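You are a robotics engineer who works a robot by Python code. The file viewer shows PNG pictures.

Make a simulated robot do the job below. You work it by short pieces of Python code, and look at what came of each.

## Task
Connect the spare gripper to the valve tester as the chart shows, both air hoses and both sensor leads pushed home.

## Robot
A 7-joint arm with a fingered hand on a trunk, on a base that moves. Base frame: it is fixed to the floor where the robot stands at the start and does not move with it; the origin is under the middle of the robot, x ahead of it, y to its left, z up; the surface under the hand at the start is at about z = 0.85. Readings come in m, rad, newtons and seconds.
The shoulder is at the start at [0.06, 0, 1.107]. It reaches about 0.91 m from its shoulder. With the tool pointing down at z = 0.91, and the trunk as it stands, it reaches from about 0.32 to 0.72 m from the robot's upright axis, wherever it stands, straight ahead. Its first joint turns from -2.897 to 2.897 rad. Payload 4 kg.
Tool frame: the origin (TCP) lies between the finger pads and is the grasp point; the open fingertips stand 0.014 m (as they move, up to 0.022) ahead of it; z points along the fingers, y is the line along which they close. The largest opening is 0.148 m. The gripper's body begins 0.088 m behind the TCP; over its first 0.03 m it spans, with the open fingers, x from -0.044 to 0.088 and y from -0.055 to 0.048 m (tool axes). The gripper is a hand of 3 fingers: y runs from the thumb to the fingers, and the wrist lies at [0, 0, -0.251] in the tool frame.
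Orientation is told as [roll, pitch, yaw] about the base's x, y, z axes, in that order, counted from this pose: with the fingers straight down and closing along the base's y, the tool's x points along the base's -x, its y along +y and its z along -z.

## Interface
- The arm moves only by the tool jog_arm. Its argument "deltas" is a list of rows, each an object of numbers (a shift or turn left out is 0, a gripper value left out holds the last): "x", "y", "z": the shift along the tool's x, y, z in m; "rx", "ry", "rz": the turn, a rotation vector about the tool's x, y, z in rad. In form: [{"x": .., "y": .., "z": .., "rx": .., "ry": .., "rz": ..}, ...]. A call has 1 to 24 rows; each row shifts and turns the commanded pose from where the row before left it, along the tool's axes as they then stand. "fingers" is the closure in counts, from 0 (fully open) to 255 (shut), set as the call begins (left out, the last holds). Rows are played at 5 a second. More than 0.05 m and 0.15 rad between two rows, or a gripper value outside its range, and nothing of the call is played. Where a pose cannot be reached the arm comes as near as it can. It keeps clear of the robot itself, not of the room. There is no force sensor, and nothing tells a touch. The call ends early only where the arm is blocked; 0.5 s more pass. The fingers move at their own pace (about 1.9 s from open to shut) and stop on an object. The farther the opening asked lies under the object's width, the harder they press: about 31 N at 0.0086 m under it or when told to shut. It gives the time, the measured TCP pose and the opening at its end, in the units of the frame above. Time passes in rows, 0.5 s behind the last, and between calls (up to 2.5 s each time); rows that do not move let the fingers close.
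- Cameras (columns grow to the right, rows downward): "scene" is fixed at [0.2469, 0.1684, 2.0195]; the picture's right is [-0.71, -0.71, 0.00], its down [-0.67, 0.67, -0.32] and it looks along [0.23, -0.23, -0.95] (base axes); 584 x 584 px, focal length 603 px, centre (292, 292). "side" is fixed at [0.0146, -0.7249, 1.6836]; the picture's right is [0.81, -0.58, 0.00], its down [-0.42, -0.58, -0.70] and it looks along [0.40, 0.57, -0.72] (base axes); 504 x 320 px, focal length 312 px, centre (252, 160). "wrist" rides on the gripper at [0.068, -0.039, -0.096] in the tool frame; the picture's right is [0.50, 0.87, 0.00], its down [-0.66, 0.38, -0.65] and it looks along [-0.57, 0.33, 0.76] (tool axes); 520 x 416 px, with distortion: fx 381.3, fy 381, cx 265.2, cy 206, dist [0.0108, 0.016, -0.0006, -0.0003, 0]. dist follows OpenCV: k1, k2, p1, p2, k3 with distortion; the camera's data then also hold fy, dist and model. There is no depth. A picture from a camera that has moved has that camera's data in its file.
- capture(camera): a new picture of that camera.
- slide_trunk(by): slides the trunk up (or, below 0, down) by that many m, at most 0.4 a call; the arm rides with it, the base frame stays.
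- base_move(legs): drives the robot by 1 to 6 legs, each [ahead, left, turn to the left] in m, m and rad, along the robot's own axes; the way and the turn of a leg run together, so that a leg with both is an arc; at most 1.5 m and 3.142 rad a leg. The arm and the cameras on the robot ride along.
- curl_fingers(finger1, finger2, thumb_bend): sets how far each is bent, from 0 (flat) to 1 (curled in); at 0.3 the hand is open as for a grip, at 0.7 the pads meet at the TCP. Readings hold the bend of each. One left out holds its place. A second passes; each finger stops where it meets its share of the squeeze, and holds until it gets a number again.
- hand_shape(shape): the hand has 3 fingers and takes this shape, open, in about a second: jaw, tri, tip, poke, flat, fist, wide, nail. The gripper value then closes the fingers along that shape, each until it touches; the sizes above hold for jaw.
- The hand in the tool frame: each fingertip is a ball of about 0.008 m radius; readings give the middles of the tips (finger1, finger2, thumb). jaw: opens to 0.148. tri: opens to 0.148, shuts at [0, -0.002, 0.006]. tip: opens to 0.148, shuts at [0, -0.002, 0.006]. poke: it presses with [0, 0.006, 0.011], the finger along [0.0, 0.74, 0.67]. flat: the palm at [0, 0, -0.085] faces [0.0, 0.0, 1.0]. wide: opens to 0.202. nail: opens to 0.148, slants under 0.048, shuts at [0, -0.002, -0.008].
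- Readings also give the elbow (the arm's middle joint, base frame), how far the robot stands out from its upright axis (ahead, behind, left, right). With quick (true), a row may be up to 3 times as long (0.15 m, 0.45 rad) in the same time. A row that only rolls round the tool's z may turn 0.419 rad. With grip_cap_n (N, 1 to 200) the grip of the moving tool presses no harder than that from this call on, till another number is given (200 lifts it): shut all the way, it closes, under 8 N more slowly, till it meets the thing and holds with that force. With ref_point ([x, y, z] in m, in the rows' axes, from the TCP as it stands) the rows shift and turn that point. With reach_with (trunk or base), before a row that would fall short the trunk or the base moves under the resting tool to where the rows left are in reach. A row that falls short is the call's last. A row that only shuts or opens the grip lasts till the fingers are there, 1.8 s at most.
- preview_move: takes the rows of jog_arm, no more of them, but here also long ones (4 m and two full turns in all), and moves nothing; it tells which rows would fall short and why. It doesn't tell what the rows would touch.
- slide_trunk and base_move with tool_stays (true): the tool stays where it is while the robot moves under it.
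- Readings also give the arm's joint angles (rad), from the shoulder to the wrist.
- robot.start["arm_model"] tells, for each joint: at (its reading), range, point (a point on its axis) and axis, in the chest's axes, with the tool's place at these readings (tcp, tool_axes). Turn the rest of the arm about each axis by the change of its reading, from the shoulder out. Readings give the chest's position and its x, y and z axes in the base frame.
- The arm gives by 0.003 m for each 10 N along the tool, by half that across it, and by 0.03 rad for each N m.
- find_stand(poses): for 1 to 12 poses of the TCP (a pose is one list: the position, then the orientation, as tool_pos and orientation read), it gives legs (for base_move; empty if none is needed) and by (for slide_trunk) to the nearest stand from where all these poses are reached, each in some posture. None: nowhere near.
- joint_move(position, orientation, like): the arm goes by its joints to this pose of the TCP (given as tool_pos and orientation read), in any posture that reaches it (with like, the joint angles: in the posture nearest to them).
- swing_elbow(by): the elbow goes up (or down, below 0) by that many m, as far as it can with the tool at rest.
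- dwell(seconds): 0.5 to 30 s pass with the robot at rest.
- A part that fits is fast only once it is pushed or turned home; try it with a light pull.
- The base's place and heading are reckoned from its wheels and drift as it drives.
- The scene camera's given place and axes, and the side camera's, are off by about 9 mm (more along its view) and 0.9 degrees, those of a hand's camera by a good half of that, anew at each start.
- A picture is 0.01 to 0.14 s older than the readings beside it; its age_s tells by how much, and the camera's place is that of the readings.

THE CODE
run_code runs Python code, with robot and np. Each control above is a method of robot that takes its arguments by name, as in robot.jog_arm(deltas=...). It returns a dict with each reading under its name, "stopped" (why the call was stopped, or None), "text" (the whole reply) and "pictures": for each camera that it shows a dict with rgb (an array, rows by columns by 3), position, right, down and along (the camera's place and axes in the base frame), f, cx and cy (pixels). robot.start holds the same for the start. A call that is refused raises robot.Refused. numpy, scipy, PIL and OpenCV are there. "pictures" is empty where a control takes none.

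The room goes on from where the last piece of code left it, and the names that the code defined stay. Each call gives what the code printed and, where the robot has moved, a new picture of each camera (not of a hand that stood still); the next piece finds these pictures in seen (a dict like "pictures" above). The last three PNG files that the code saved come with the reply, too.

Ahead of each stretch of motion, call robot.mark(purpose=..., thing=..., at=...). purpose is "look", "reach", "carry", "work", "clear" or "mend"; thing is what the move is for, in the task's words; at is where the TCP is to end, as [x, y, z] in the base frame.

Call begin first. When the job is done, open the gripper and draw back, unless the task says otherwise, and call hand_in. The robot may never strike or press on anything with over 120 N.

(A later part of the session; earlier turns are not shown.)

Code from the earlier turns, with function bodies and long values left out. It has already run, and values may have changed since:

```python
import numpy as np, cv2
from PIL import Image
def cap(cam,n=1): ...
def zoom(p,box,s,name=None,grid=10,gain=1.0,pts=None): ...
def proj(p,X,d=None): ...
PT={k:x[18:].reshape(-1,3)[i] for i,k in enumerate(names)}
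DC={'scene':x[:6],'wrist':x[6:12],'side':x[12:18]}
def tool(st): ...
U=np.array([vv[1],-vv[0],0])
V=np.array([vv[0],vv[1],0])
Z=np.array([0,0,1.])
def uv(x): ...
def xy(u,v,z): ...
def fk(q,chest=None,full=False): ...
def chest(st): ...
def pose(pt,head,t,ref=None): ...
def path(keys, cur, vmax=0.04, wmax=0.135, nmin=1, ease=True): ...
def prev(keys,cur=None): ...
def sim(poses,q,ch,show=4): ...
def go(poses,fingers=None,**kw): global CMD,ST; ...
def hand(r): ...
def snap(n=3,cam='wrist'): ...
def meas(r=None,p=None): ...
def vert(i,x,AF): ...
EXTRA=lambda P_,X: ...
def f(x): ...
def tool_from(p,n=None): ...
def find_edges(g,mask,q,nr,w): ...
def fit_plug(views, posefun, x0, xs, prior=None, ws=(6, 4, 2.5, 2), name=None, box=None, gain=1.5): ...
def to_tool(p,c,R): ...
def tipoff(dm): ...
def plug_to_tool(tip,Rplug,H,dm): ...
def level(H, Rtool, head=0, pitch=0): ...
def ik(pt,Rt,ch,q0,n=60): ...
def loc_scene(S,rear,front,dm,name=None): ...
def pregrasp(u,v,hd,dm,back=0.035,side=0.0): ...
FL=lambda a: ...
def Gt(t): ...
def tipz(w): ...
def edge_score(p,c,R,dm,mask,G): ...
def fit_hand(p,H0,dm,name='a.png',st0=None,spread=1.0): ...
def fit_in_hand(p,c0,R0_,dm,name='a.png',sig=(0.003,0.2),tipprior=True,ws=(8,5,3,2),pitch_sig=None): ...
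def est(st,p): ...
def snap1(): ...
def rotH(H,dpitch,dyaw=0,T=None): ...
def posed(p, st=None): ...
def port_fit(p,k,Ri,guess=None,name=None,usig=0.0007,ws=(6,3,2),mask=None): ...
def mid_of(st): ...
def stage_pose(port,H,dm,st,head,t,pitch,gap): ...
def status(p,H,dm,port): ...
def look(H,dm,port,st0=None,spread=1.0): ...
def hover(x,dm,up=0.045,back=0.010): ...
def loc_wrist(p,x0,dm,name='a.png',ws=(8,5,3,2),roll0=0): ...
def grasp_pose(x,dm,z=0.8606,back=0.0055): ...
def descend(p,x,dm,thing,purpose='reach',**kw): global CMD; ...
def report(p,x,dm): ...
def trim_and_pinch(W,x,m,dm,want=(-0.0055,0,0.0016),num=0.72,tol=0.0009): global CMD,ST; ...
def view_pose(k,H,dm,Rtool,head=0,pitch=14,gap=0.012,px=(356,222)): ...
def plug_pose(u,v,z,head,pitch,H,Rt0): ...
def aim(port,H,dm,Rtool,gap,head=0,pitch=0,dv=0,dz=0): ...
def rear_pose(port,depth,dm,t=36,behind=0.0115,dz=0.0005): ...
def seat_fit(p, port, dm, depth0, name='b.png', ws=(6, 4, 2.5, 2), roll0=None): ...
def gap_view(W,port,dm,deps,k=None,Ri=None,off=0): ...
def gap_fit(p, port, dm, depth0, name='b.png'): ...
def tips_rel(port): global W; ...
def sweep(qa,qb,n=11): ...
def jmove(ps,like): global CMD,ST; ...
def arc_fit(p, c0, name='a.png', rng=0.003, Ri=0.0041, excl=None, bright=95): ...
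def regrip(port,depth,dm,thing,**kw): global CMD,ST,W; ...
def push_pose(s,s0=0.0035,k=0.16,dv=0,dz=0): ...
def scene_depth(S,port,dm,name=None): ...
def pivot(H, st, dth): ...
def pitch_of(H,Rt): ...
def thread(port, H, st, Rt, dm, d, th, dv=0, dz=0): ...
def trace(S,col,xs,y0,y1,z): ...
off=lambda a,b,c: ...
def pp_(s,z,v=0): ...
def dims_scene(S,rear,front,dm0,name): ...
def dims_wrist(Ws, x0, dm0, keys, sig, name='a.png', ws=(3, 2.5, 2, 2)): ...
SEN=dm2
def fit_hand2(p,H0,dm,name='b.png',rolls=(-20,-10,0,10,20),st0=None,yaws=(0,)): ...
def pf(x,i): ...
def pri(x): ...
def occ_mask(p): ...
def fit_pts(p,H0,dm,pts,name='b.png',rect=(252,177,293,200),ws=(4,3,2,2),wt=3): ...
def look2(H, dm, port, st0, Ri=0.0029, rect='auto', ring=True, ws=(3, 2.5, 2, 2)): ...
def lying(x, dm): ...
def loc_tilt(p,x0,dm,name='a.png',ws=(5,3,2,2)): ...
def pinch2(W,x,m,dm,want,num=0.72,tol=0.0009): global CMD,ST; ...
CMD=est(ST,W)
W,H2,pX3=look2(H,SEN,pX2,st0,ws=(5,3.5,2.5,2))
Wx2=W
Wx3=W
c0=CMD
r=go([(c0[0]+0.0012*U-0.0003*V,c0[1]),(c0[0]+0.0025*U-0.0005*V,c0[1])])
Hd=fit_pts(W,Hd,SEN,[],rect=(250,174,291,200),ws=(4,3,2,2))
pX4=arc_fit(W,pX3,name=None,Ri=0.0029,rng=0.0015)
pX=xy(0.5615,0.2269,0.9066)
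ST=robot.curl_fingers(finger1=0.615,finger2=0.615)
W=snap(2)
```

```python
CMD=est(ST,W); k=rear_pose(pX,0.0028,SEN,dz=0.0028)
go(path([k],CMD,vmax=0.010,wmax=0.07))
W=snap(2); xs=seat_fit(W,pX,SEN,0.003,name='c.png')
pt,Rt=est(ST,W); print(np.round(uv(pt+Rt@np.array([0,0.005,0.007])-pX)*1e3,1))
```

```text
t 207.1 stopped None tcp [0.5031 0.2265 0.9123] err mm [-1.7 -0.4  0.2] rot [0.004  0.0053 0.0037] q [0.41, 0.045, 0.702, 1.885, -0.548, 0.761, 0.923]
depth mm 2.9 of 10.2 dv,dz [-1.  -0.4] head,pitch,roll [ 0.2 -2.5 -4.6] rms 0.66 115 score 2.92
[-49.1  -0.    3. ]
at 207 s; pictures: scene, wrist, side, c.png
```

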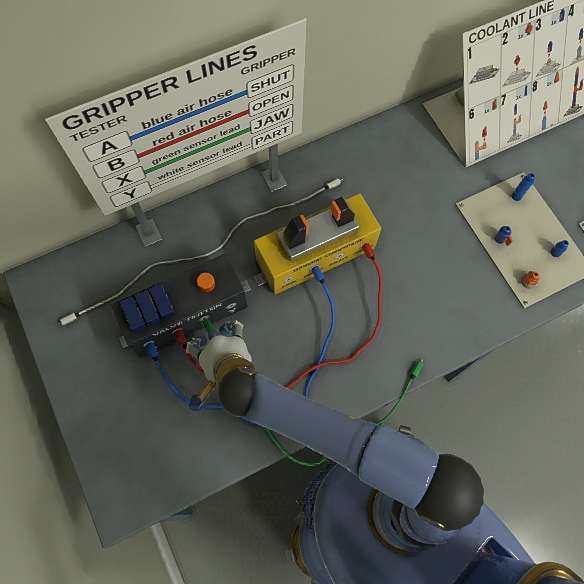

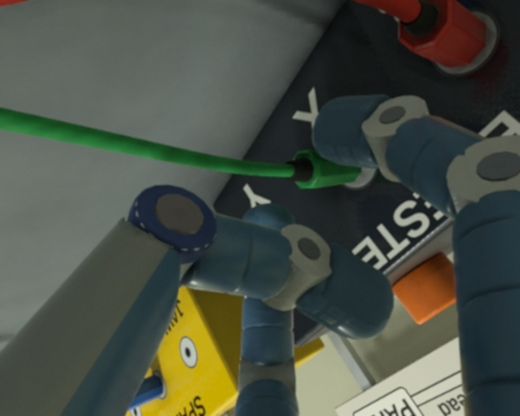

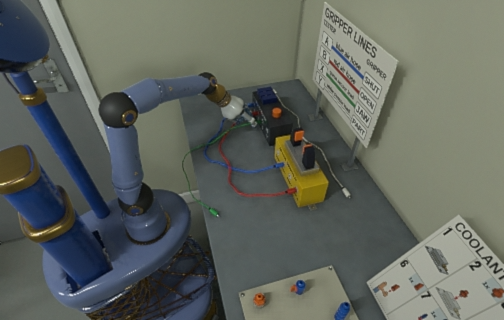

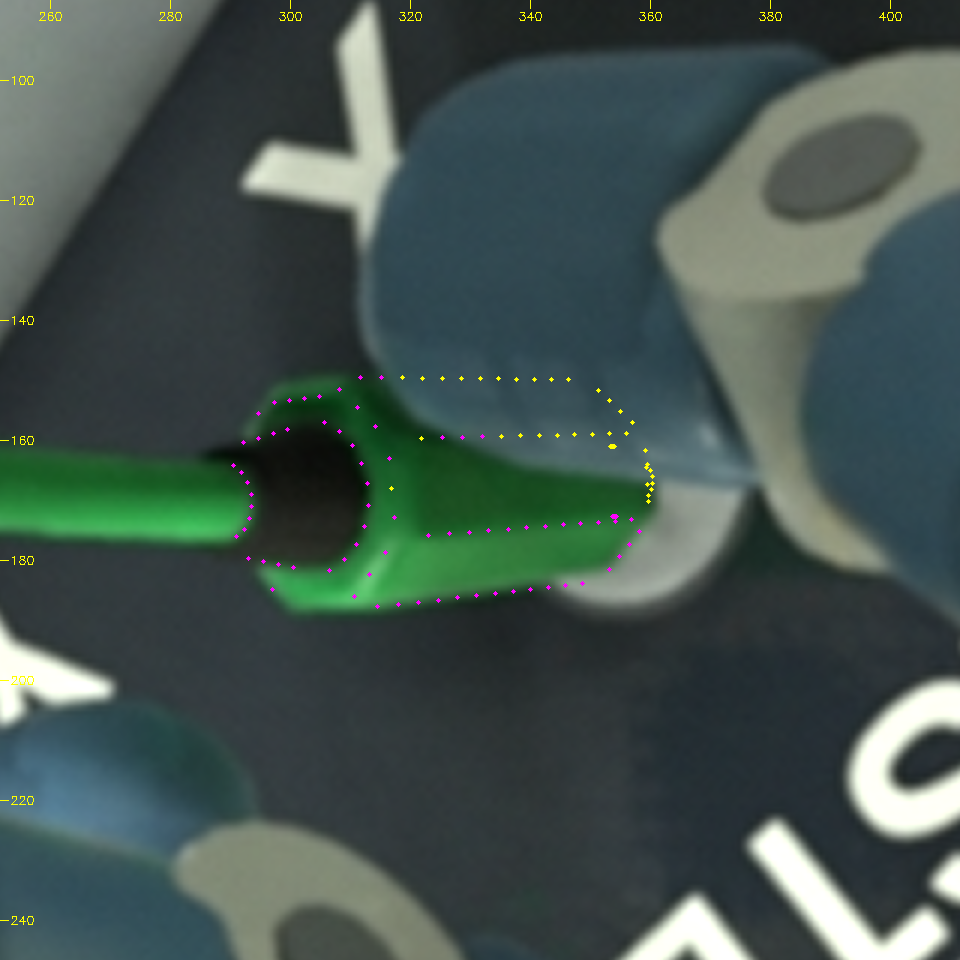

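```python
ST=robot.curl_fingers(finger1=0.71,finger2=0.71); hand(ST); m=tips_rel(pX); Wa_=W
CMD=est(ST,W); N0=CMD
ks=[pp_(s,z) for s,z in [(2,-0.5),(4.5,-1.0),(7,-0.9),(9.5,-0.6),(12,-0.2),(14.5,0.2)]]
robot.mark(purpose='work',thing='green sensor lead: press home in X',at=FL(ks[-1][0]))
r=go(ks); CMD=ks[-1]; hand(r); m=tips_rel(pX)
Image.fromarray(np.vstack([zoom(Wa_,(200,100,400,220),5,None,20,1.8),zoom(W,(200,100,400,220),5,None,20,1.8)])).save('a.png')
S=cap('scene',3); q=proj(S,pX,DC['scene']); zoom(S,(int(q[0])-20,int(q[1])-12,int(q[0])+30,int(q[1])+38),14,'b.png',10,1.7)
```

```text
width 0.0361 bend [0.69, 0.69, 1.0] tips [[0.0082, 0.0052, 0.0061], [-0.0094, 0.0046, 0.0064], [0.0003, 0.0285, -0.039]]
tips - port [[-49.3, 8.2, 4.1], [-49.5, -9.4, 3.5]] tip y 4.9
t 209.9 stopped None tcp [0.5149 0.2267 0.9133] err mm [-4.1 -0.2  0.5] rot [-0.0012  0.0023  0.0025] q [0.403, 0.084, 0.698, 1.848, -0.569, 0.775, 0.923]
width 0.0387 bend [0.7, 0.7, 1.0] tips [[0.0076, 0.0022, 0.0063], [-0.0081, 0.0023, 0.0057], [0.0005, 0.028, -0.0397]]
tips - port [[-41.7, 7.9, 2.3], [-41.9, -7.8, 2.8]] tip y 2.3
at 210 s; pictures: scene, wrist, side, a.png, b.png
```

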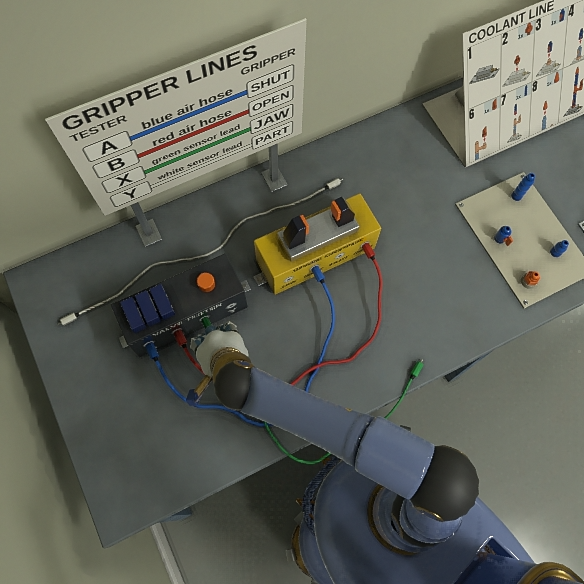

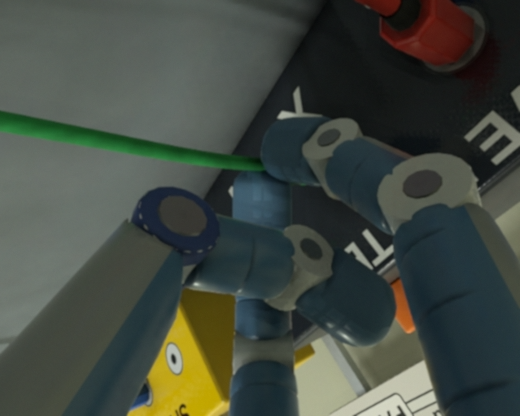

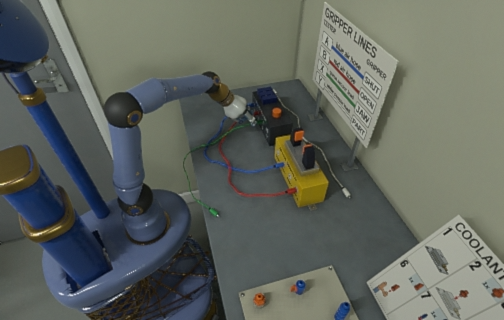

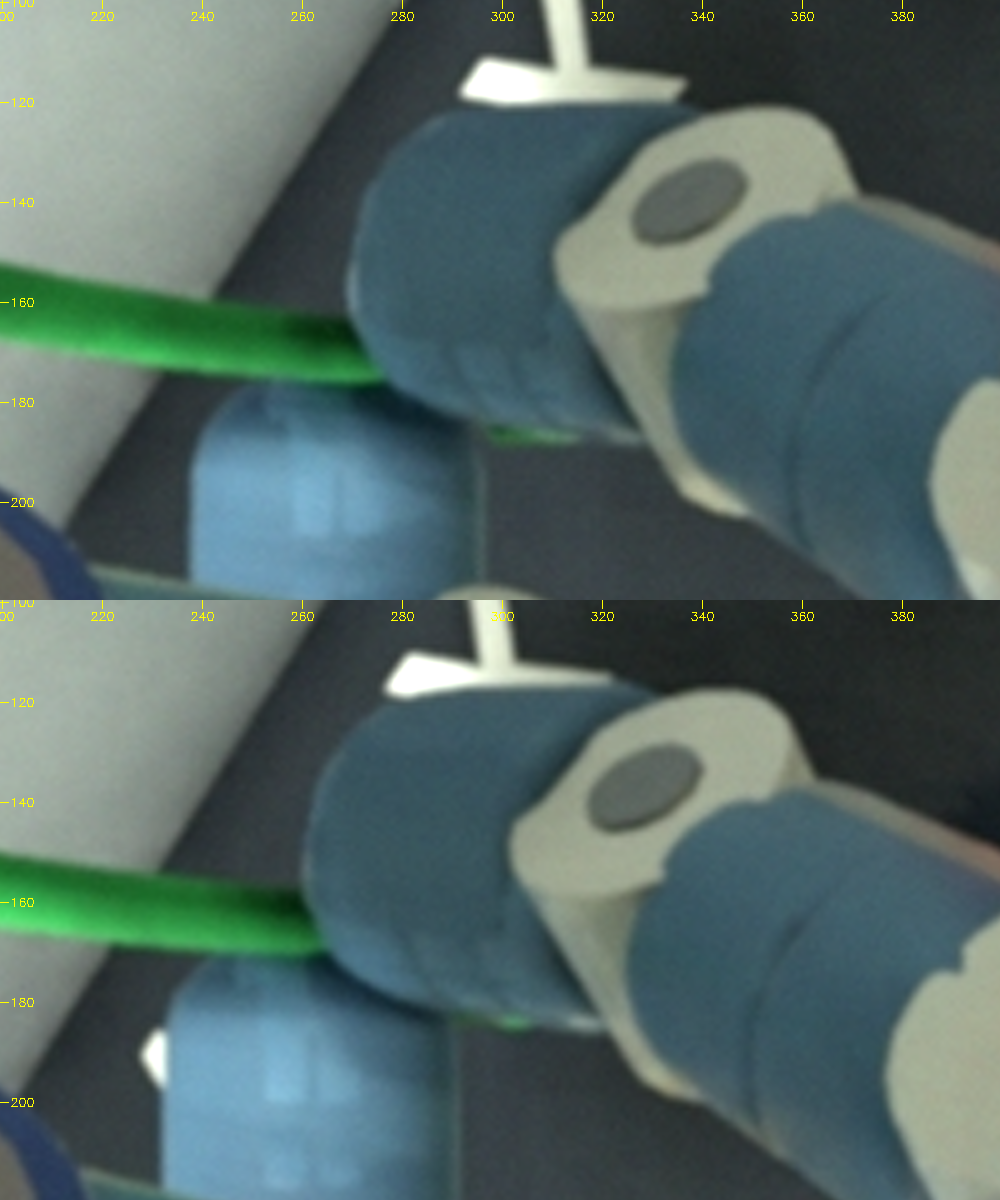

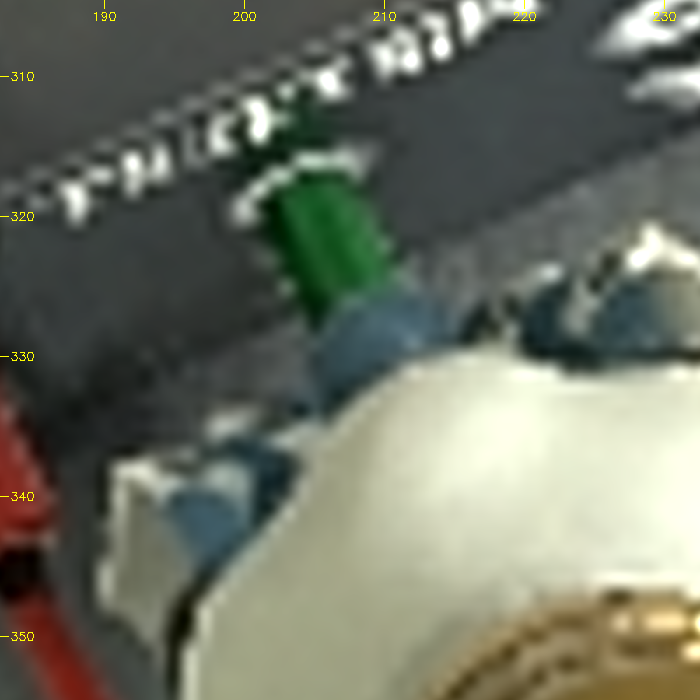

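```python
ks=[pp_(s,z) for s,z in [(17,0.4),(19.5,0.6),(21.5,0.8)]]
r=go(ks); CMD=ks[-1]; hand(r); m=tips_rel(pX)
zoom(W,(200,100,400,220),5,'a.png',20,1.8)
S2=cap('scene',3); q=proj(S,pX,DC['scene']); bx=(int(q[0])-12,int(q[1])-8,int(q[0])+18,int(q[1])+22); Image.fromarray(np.hstack([zoom(S,bx,20,None,10,1.7),zoom(S2,bx,20,None,10,1.7)])).save('b.png')
```

```text
t 210.9 stopped None tcp [0.5214 0.2283 0.9131] err mm [-4.6  1.4 -0.3] rot [-0.0052  0.0013 -0.0055] q [0.394, 0.105, 0.695, 1.826, -0.595, 0.789, 0.941]
width 0.0363 bend [0.71, 0.71, 1.0] tips [[0.0098, -0.0005, 0.0042], [-0.0078, -0.0008, 0.0044], [-0.0002, 0.0281, -0.039]]
tips - port [[-38.1, 10.8, 2.9], [-38.3, -6.8, 2.6]] tip y -0.7
at 211 s; pictures: scene, wrist, side, a.png, b.png
```

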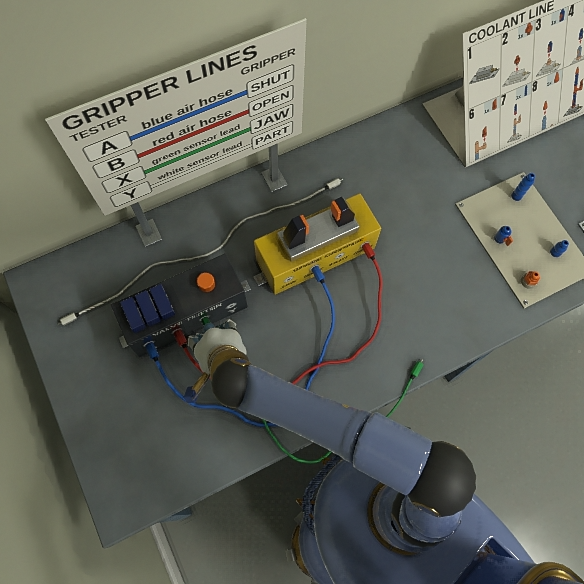

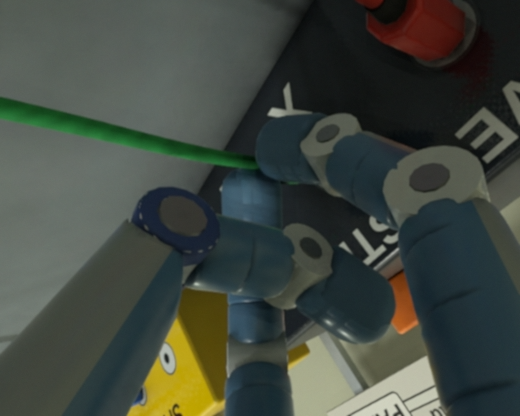

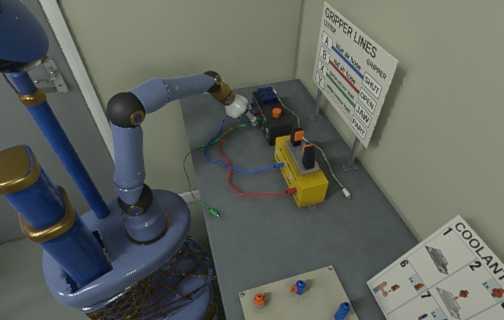

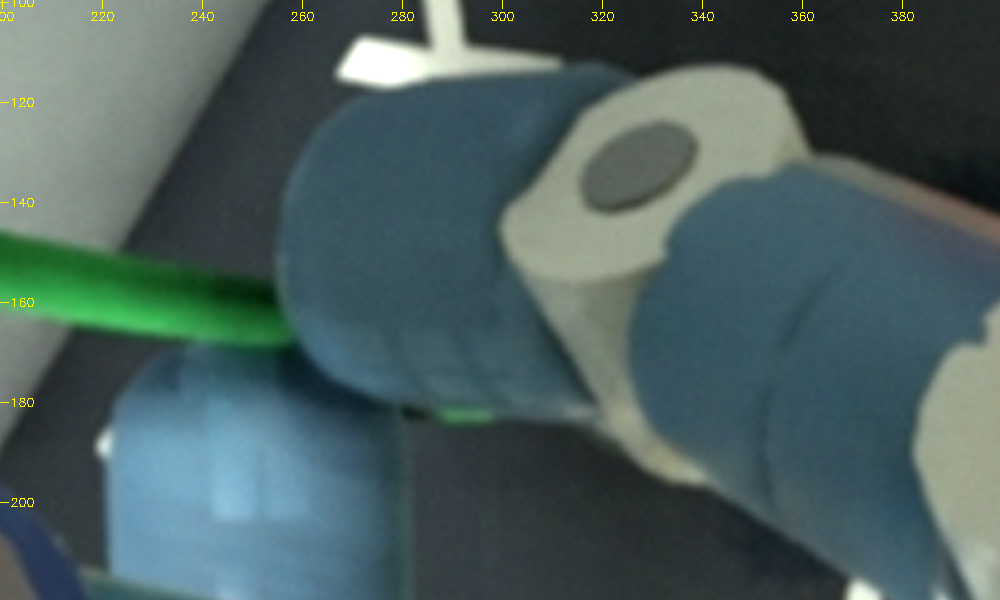

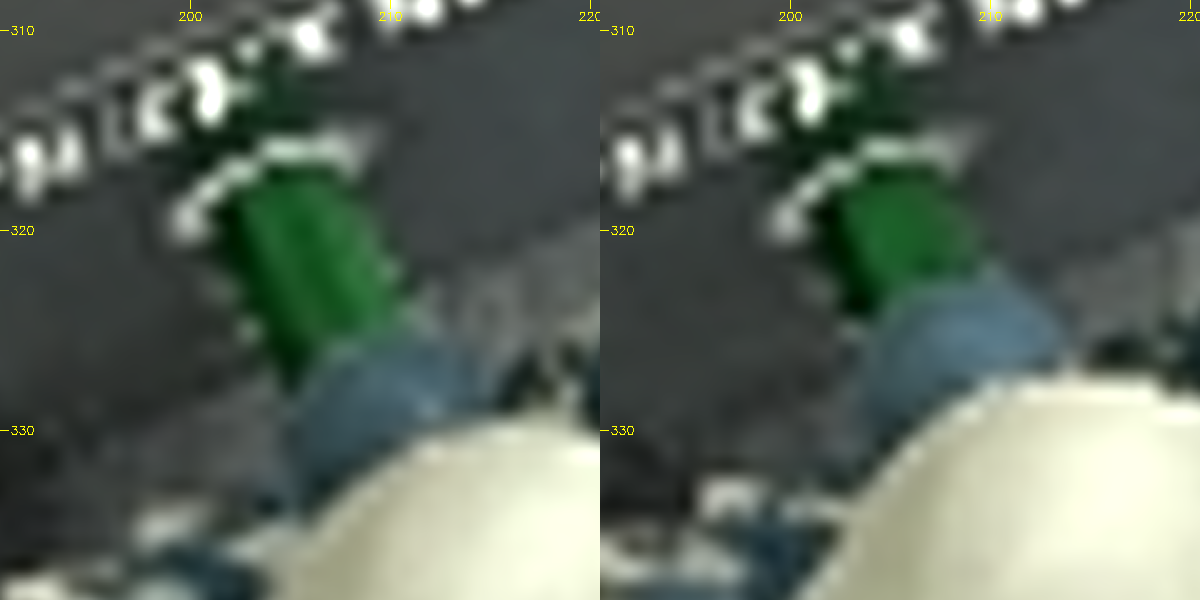

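```python
robot.mark(purpose='work',thing='green sensor lead: light pull at X',at=FL(pp_(4,-2.5)[0]))
r=go([pp_(16,-0.3),pp_(11,-1.5),pp_(7,-2.2),pp_(4.5,-2.5)]); hand(r); m=tips_rel(pX)
ST=robot.curl_fingers(finger1=0.615,finger2=0.615); W=snap(3); xg=gap_fit(W,pX,SEN,0.009); WX=W
S=cap('scene',5); zoom(S,(390,345,440,405),16,'c.png',10,1.3)
```

```text
t 212.2 stopped None tcp [0.5096 0.2267 0.9104] err mm [ 0.6 -0.2  0.3] rot [-0.0052 -0.0007 -0.0055] q [0.394, 0.065, 0.693, 1.876, -0.578, 0.766, 0.949]
width 0.0338 bend [0.66, 0.67, 1.0] tips [[0.0082, 0.0114, 0.0069], [-0.0073, 0.0115, 0.0073], [0.0, 0.0277, -0.0379]]
tips - port [[-38.7, 8.0, 4.5], [-38.4, -7.5, 4.2]] tip y 11.4
depth mm 8.6 of 10.2 dv,dz [ 0.1 -0.1] head,pitch,roll [-1.   2.6 42.1] rms 0.37 103 score 3.04
GAP mm 2.1 +- 0.5 dv,dz [-0.1  0.2] head,pitch [-1.8  2.8] ring pts 17 rms 0.56
at 213 s; pictures: scene, wrist, side, b.png, c.png
```

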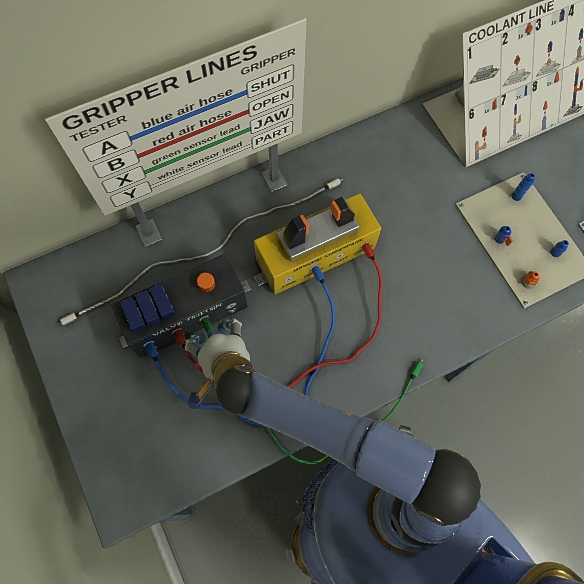

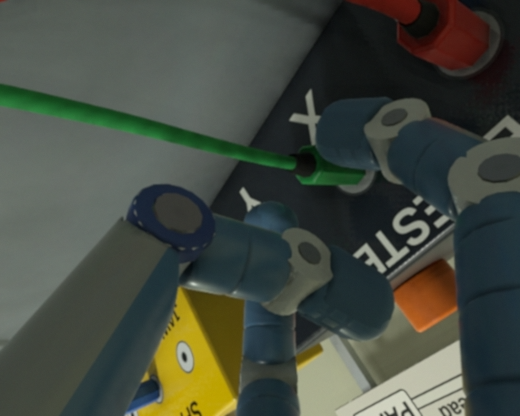

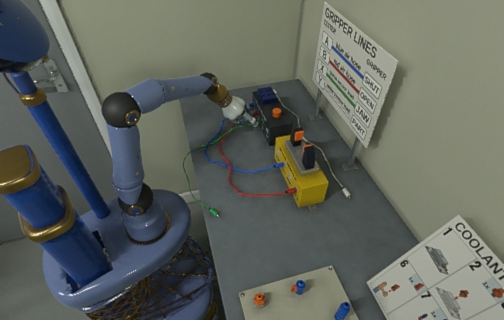

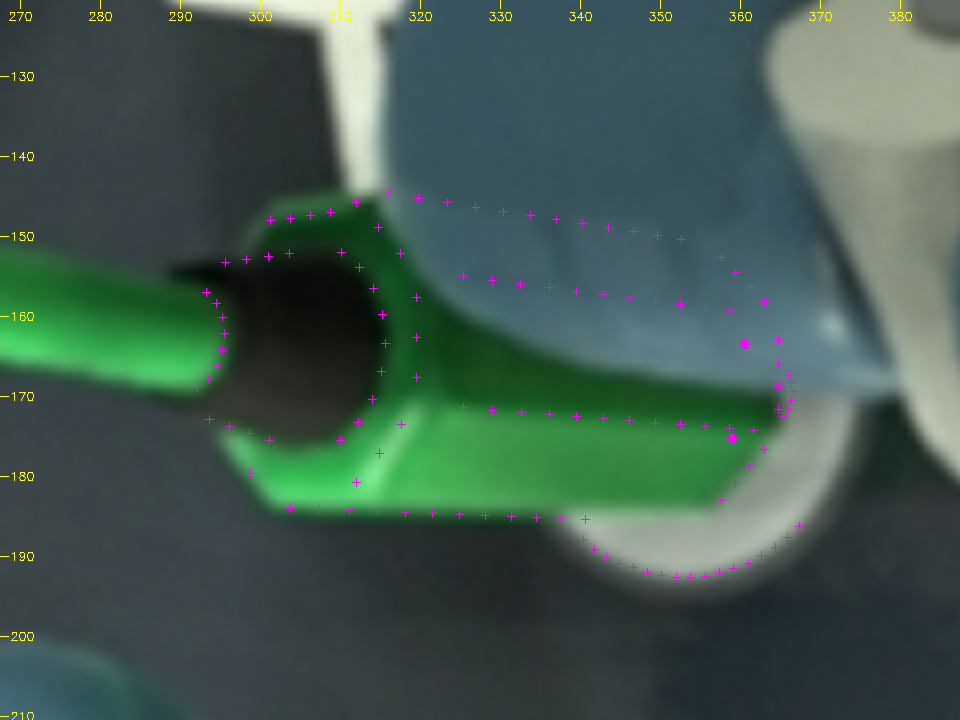

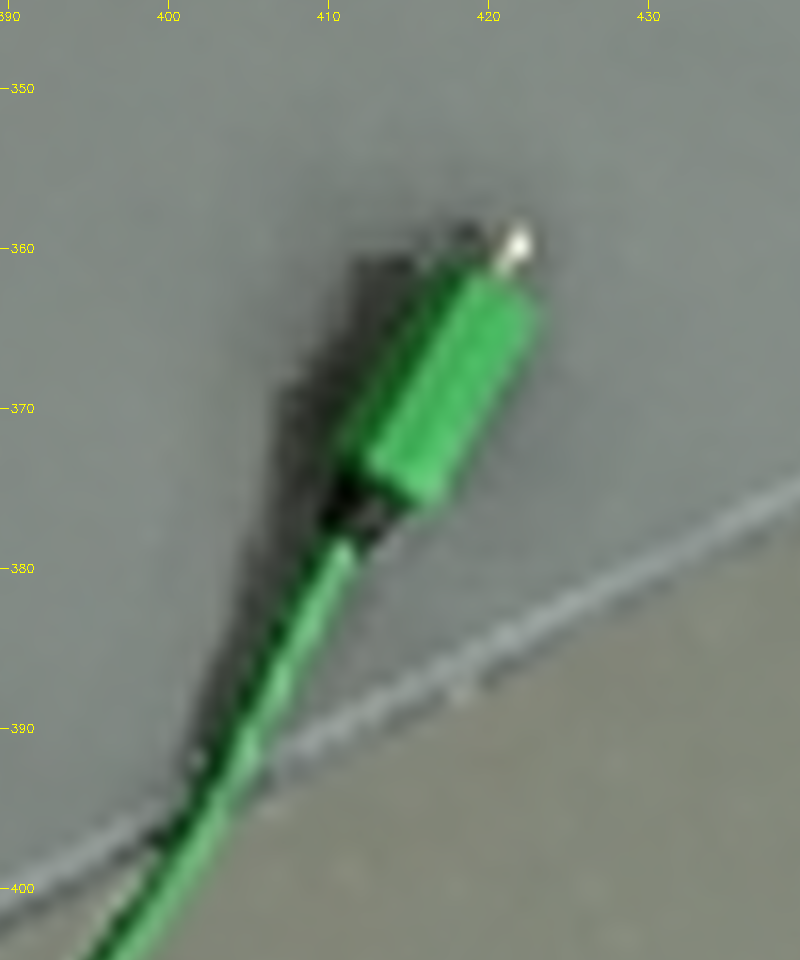

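```python
xg0=loc_scene(S,(413.3,375.3),(420.5,363),SEN,'a.png')
W=snap1(); CMD=est(ST,W); ch=chest(ST)
hv=hover(xg0,SEN,up=0.04,back=0.004); g=grasp_pose(xg0,SEN,back=0.0036,z=0.8614)
k1=(CMD[0]+0.035*Z-0.008*U,CMD[1]); k2=pose(xy(0.47,0.17,0.975),-8,29); k3=pose(xy(0.33,-0.07,0.94),-46,22)
pp=path([k1,k2,k3,hv],CMD,vmax=0.04); print(len(pp),prev(pp+[g])); q=sim(pp,ST['joint angles'],ch,2); q=sim([g],q,ch)
pp2=path([pose(xy(0.30,-0.11,0.878),-52,28),pose(xy(0.345,-0.085,0.917),-32,37),pose(xy(0.43,-0.01,0.937),-12,39),pose(xy(0.49,0.038,0.926),-2,33),pose(xy(0.53,0.043,0.907),0,26)],g); q=sim(pp2,q,ch,2)
print(prev([hv,g]+pp2))
```

```text
picked [ 0.2935 -0.1081] -59.4 fit [  0.2939  -0.1069 -59.5565] sd [0.0002 0.0002 0.887 ] 0.5874971139207348 110
12 every row is in reach
fingertips at the last pose, as now bent (base frame): [[0.264, -0.191, 0.861], [0.224, -0.2, 0.861], [0.243, -0.193, 0.908]]
0 [ 0.4   0.04  0.7   1.83 -0.52  0.82  0.89] d 0.461 elbow [0.1  0.04 1.19] err 0.0000
2 [ 0.48 -0.12  0.63  1.78 -0.26  1.04  0.71] d 0.472 elbow [0.05 0.04 1.19] err 0.0000
4 [ 0.54 -0.29  0.49  1.92 -0.14  1.09  0.67] d 0.438 elbow [-0.    0.05  1.19] err 0.0000
6 [ 0.61 -0.41  0.33  2.04 -0.11  1.13  0.62] d 0.407 elbow [-0.04  0.06  1.18] err 0.0000
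8 [ 0.69 -0.49  0.21  2.14 -0.13  1.15  0.63] d 0.381 elbow [-0.06  0.07  1.17] err 0.0000
10 [ 0.78 -0.55  0.19  2.28 -0.17  1.12  0.76] d 0.342 elbow [-0.07  0.09  1.16] err 0.0000
11 [ 0.8  -0.56  0.19  2.32 -0.17  1.1   0.8 ] d 0.332 elbow [-0.07  0.09  1.16] err 0.0000
0 [ 0.82 -0.53  0.2   2.42 -0.19  0.96  0.83] d 0.302 elbow [-0.06  0.09  1.17] err 0.0001
0 [ 0.8  -0.56  0.19  2.43 -0.21  0.93  0.79] d 0.299 elbow [-0.07  0.09  1.16] err 0.0000
2 [ 0.7  -0.64  0.12  2.44 -0.23  0.85  0.6 ] d 0.295 elbow [-0.1   0.09  1.15] err 0.0000
4 [ 0.57 -0.62  0.07  2.4  -0.22  0.75  0.44] d 0.307 elbow [-0.1   0.06  1.15] err 0.0000
6 [ 0.42 -0.47  0.08  2.29 -0.17  0.67  0.32] d 0.341 elbow [-0.06  0.03  1.17] err 0.0000
8 [ 0.3  -0.21  0.05  2.07 -0.08  0.71  0.16] d 0.399 elbow [0.02 0.02 1.19] err 0.0001
10 [ 0.29 -0.01  0.03  1.88 -0.04  0.82  0.09] d 0.448 elbow [0.09 0.02 1.19] err 0.0000
every row is in reach
fingertips at the last pose, as now bent (base frame): [[0.525, -0.111, 0.907], [0.512, -0.15, 0.907], [0.513, -0.129, 0.953]]
at 213 s; pictures: scene, wrist, side, a.png
```

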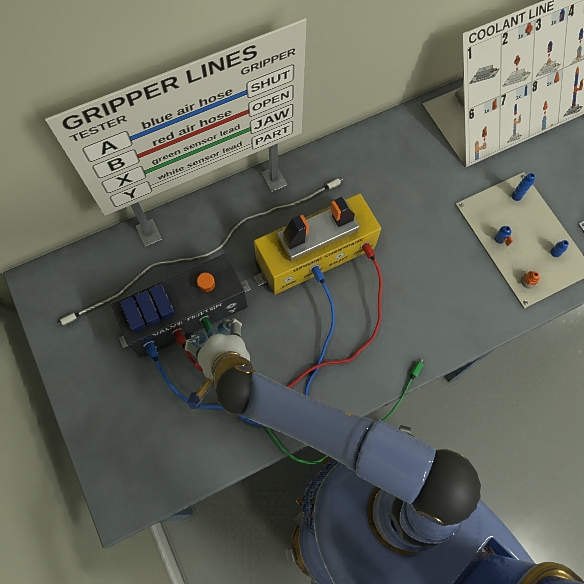

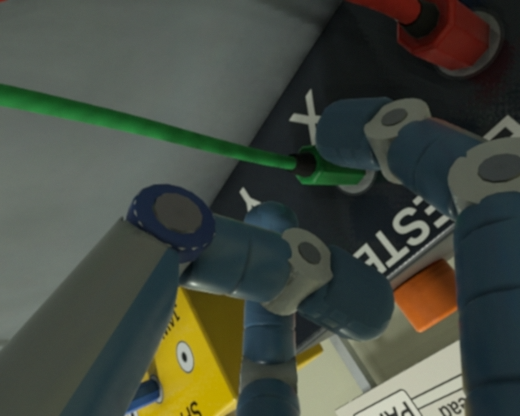

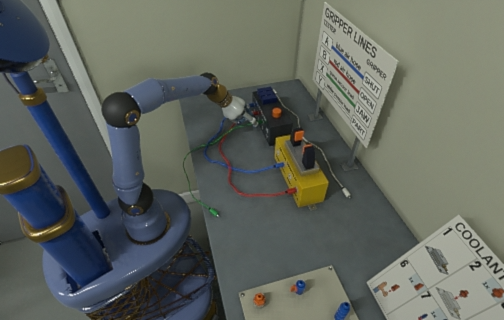

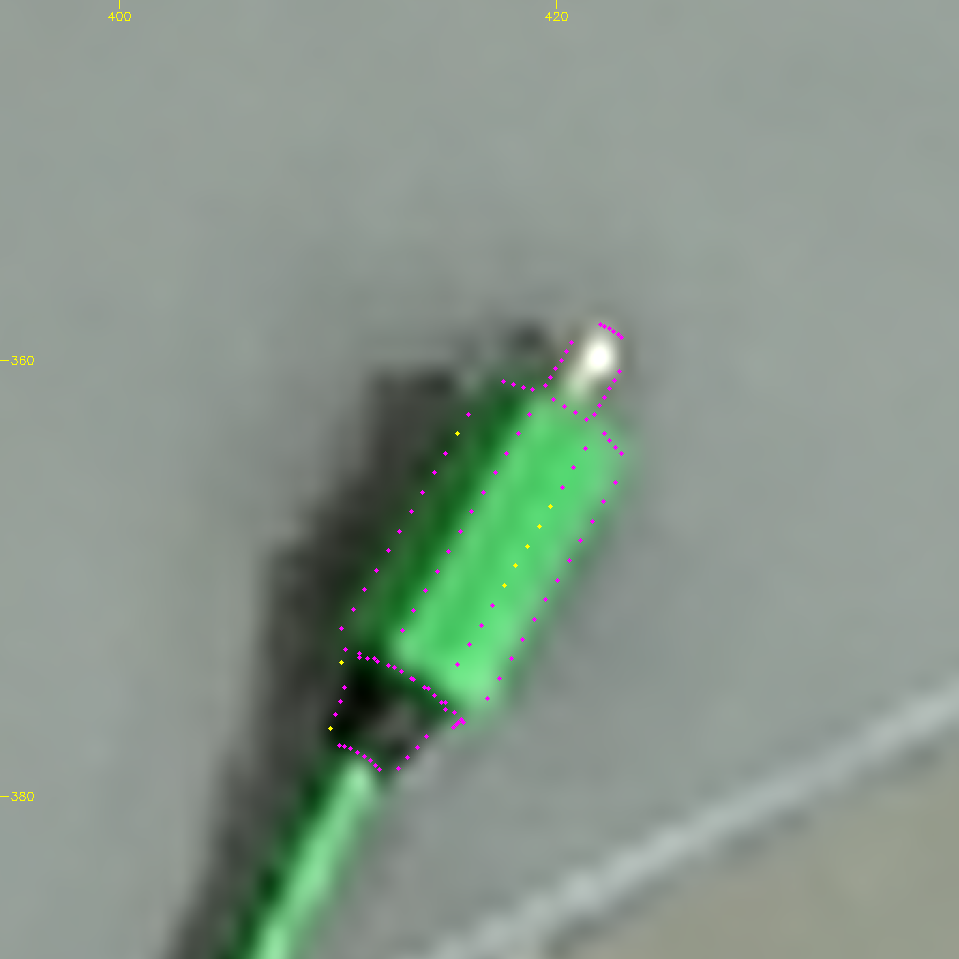

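```python
robot.mark(purpose='reach',thing='green sensor lead (right plug)',at=FL(hv[0]))
r=go(pp); hand(r)
W=snap(3); x=loc_tilt(W,list(xg0)+[0,0],SEN,ws=(8,5,3,2)); Wg1=W; print(ST['chest position'])
```

```text
t 217.8 stopped None tcp [ 0.2851 -0.09    0.9019] err mm [ 1.6 -0.9 -0.7] rot [0.0039 0.0012 0.0082] q [-0.576, -0.747, -0.564, 2.314, -0.752, 1.487, 1.562]
width 0.0366 bend [0.61, 0.61, 1.0] tips [[0.022, 0.0117, 0.0064], [-0.021, 0.0123, 0.0058], [0.0, 0.0277, -0.0379]]
plug [  0.294   -0.1069 -58.5587   3.0972  -0.9076] sd [0.0001 0.0002 0.3021 0.618  0.5175] rms 0.72 121 z 0.8584
[0.0004, -0.0008, 0.8572]
at 218 s; pictures: scene, wrist, side, a.png
```

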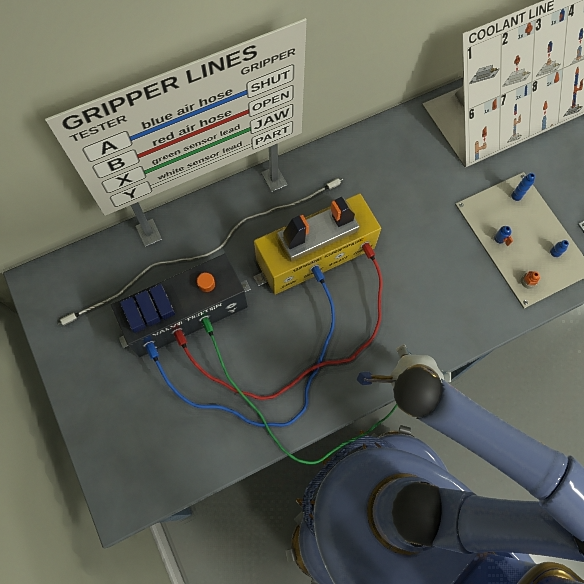

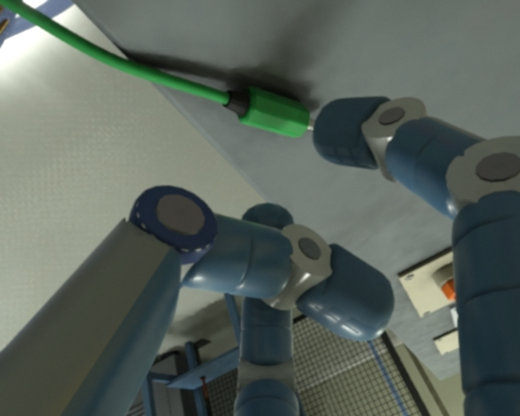

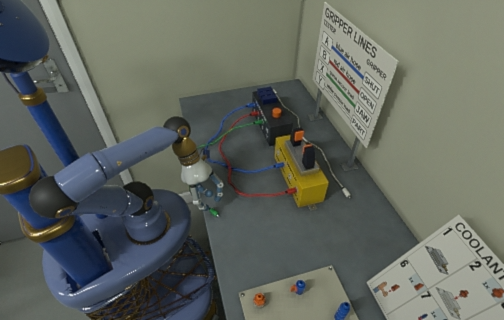

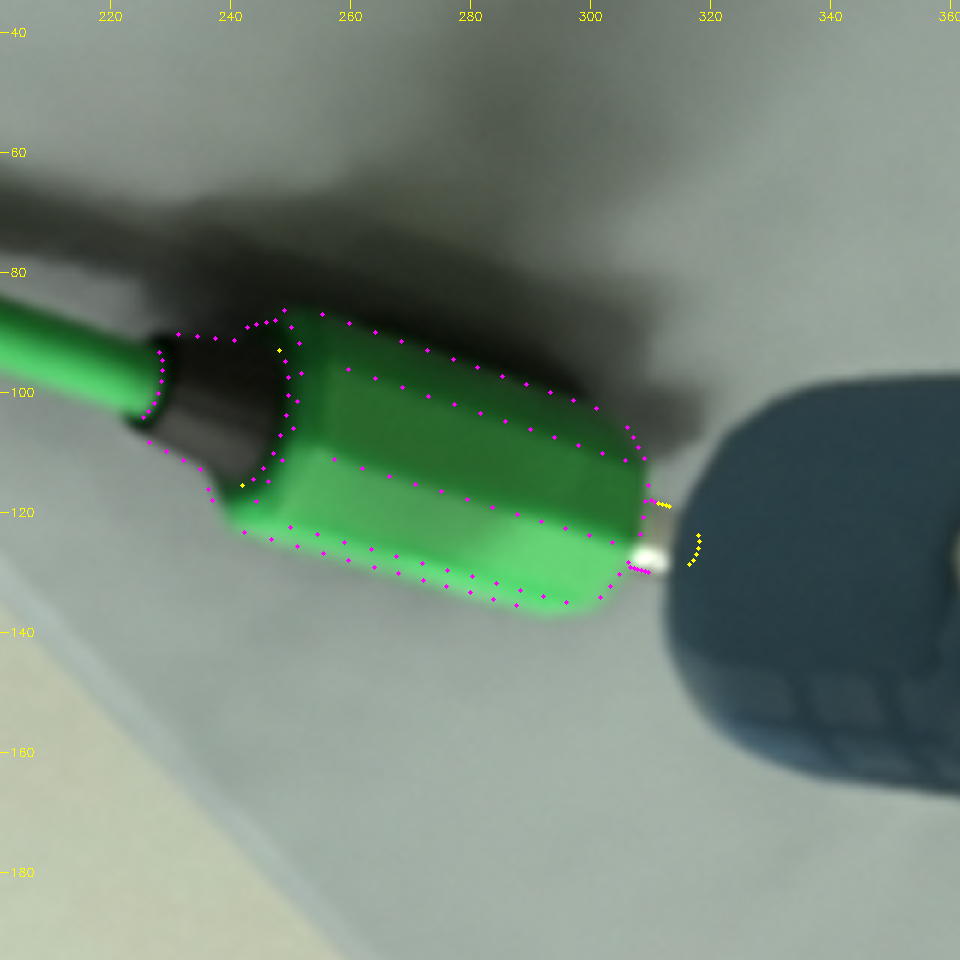

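```python
g=descend(W,x,SEN,'green sensor lead (right plug)',back=0.0040,z=0.8614)
W=snap(3); Wg2=W; x2=loc_tilt(W,x,SEN); m=report(W,x2,SEN)
a,Ra=tool_from(W); b,Rb=tool(ST); c,Rc=fk(ST['joint angles'],chest(ST)); print(uv(a),uv(b),uv(c))
```

```text
t 219.0 stopped None tcp [ 0.2848 -0.0939  0.8633] err mm [-1.3  0.1 -0.1] rot [-0.0065 -0.0028 -0.0022] q [-0.586, -0.754, -0.627, 2.428, -0.819, 1.386, 1.613]
width 0.037 bend [0.61, 0.61, 0.99] tips [[0.022, 0.0117, 0.0064], [-0.021, 0.0123, 0.0058], [0.0, 0.0277, -0.0379]]
plug [  0.2928  -0.1052 -59.2136   3.0722  -1.4379] sd [0.     0.0001 0.1915 0.5439 0.2492] rms 0.71 114 z 0.8585
finger1, finger2 in plug frame mm [[-0.2, 20.9, 3.3], [0.5, -22.1, 4.1]] pinch [-2.2 -1.1  2.9] z 0.8610
[ 0.2851 -0.0944  0.8625] [ 0.2848 -0.0939  0.8633] [ 0.2851 -0.095   0.863 ]
at 219 s; pictures: scene, wrist, side, a.png
```

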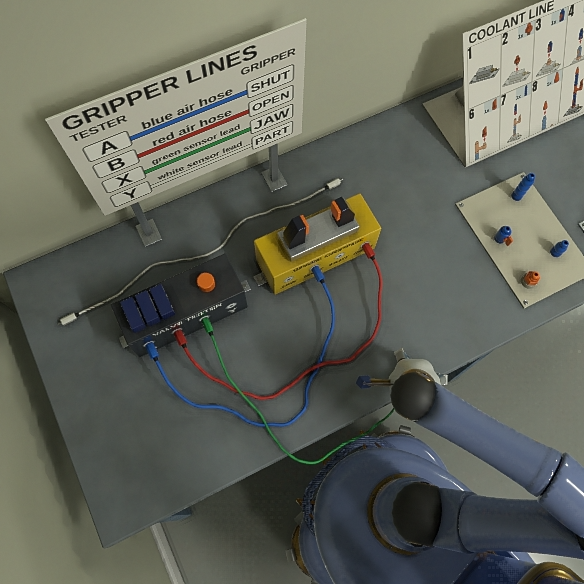

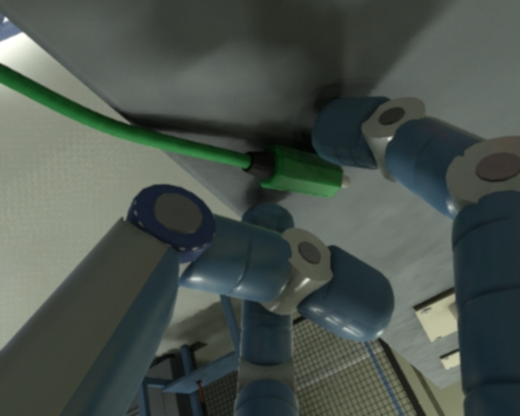

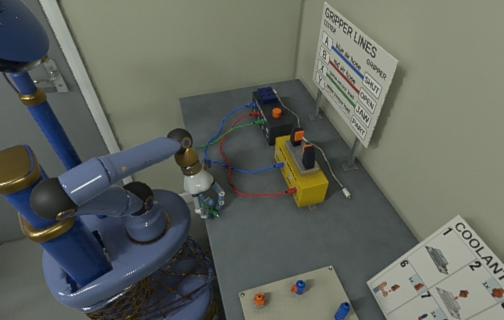

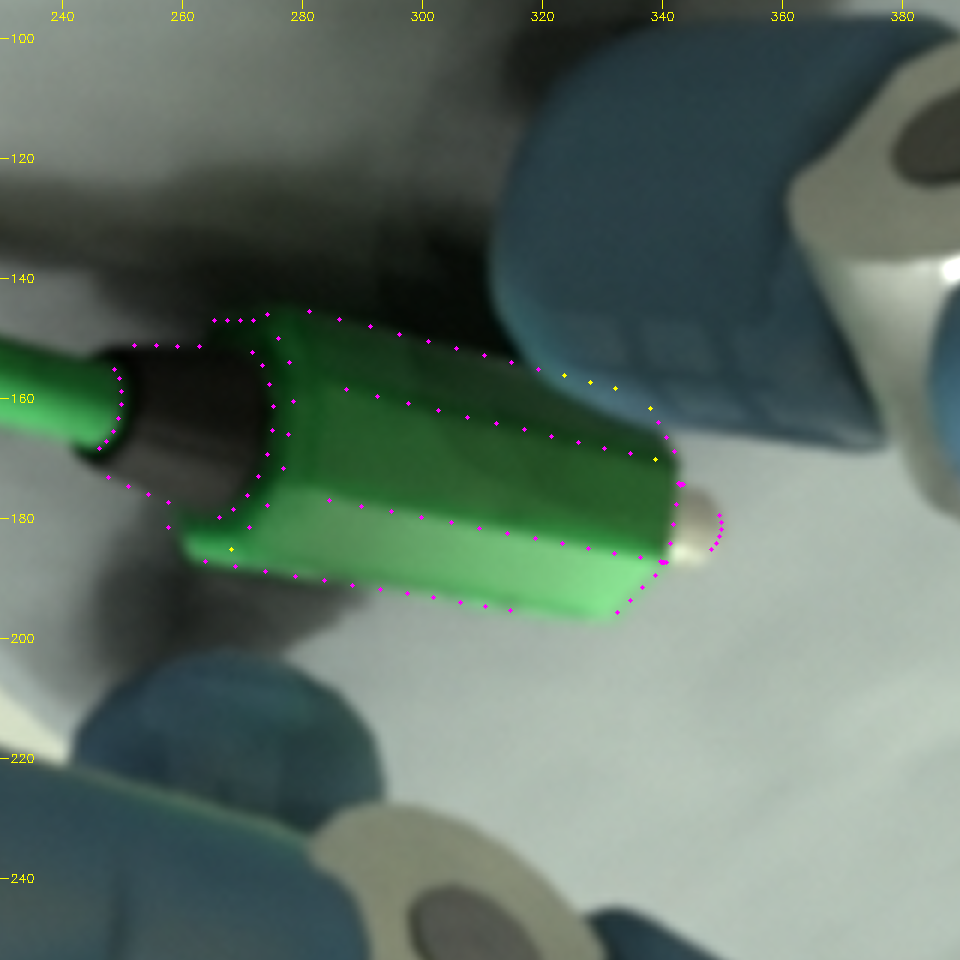

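```python
W,H=pinch2(W,x2,m,SEN,(-0.0046,0,m[2]+0.0001)); pJ=PT['JAW']+0.0012*Z; status(W,H,SEN,pJ); print(uv(est(ST,W)[0]),uv(CMD[0]))
```

```text
t 219.6 stopped None tcp [ 0.2843 -0.0906  0.864 ] err mm [-0.4  1.2  1. ] rot [-0.     -0.0006  0.0026] q [-0.586, -0.752, -0.616, 2.431, -0.812, 1.386, 1.62]
width 0.0382 bend [0.67, 0.67, 1.0] tips [[0.0121, 0.0043, 0.007], [-0.0118, 0.0052, 0.0082], [0.0, 0.0277, -0.0379]]
scores [np.float64(2.54), np.float64(2.49), np.float64(2.49), np.float64(2.49), np.float64(2.49), np.float64(2.48)]
rms 0.37 88 world centre [ 0.2907 -0.1039  0.8577] head -60.0 pitch -5.2 tips in plug frame mm [[-7.0, 12.0, 1.9], [-5.1, -11.8, 2.0]] pin tip in tool mm [-0.6 31.3 23.7]
tip distance 0.023947024867402626
tip - port mm (u,v,z) [-258.3 -168.8  -50.7] plug head -60.0 pitch -5.2 hand head -58.7 tilt 22.5
[ 0.284  -0.0925  0.8657] [ 0.2848 -0.0918  0.863 ]
at 221 s; pictures: scene, wrist, side, a.png
```

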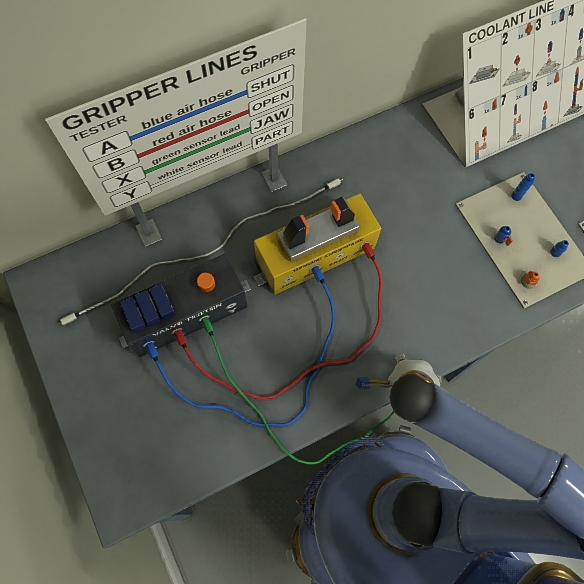

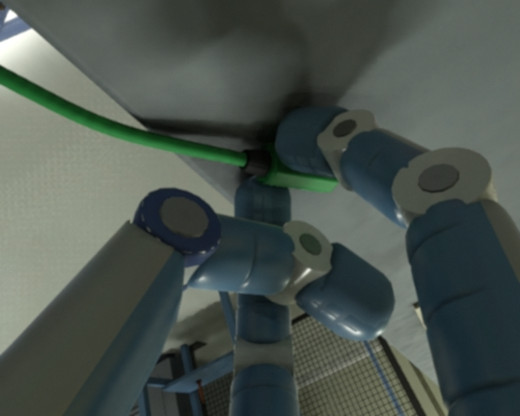

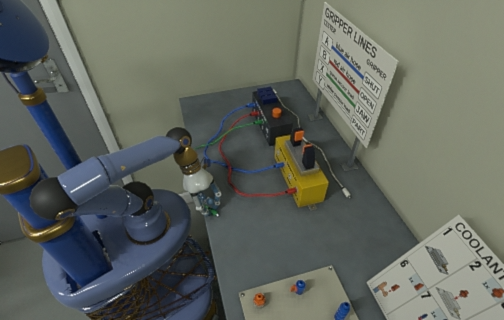

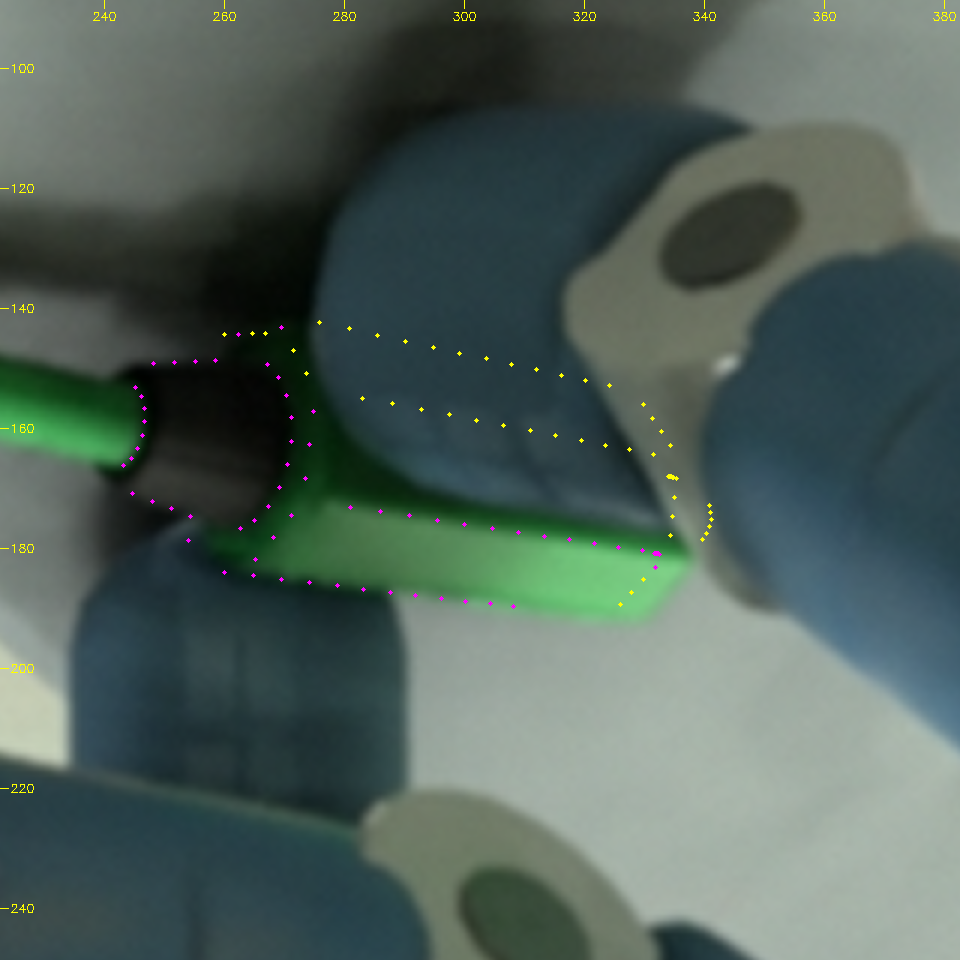

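```python
import inspect
W=snap(3)
H2=fit_pts(W,H,SEN,[(vert(2,SEN['L']/2,SEN['AF']) if isinstance(SEN,dict) else vert(2,SEN[0]/2,SEN[1]),np.array([329.5,192])),(vert(1,SEN['L']/2,SEN['AF']) if isinstance(SEN,dict) else vert(1,SEN[0]/2,SEN[1]),np.array([338,182]))])
print(SEN)
status(W,H2,SEN,pJ)
zoom(W,(200,130,380,270),5,'a.png',grid=10,gain=1.4)
```

```text
rms 0.40 80 sd [0.29 0.18 0.21] [0.7 0.4 0.4] tips in plug frame [[-7.1, 12.1, 1.8], [-6.6, -11.9, 1.9]] resid [[-0.5, 0.1], [0.5, -0.3]]
{'L': np.float64(0.029619076113437934), 'AF': np.float64(0.01383021891500549), 'pl': np.float64(0.010223594157127716), 'pr': 0.0025, 'ch': 0.002, 'rt': 0.0017, 'bl': np.float64(0.0069896903027377), 'br': np.float64(0.004733866354428683), 'cr': np.float64(0.0022794845561548696), 'rc': np.float64(0.0001993201366905451), 'b0': np.float64(-0.0008558511140670315), 'AFr': np.float64(0.011846593652181932), 'b2': np.float64(0.0032559579486474387)}
tip - port mm (u,v,z) [-256.2 -168.7  -48.6] plug head -56.7 pitch -1.3 hand head -58.7 tilt 22.5
at 221 s; pictures: b.png, a.png
```

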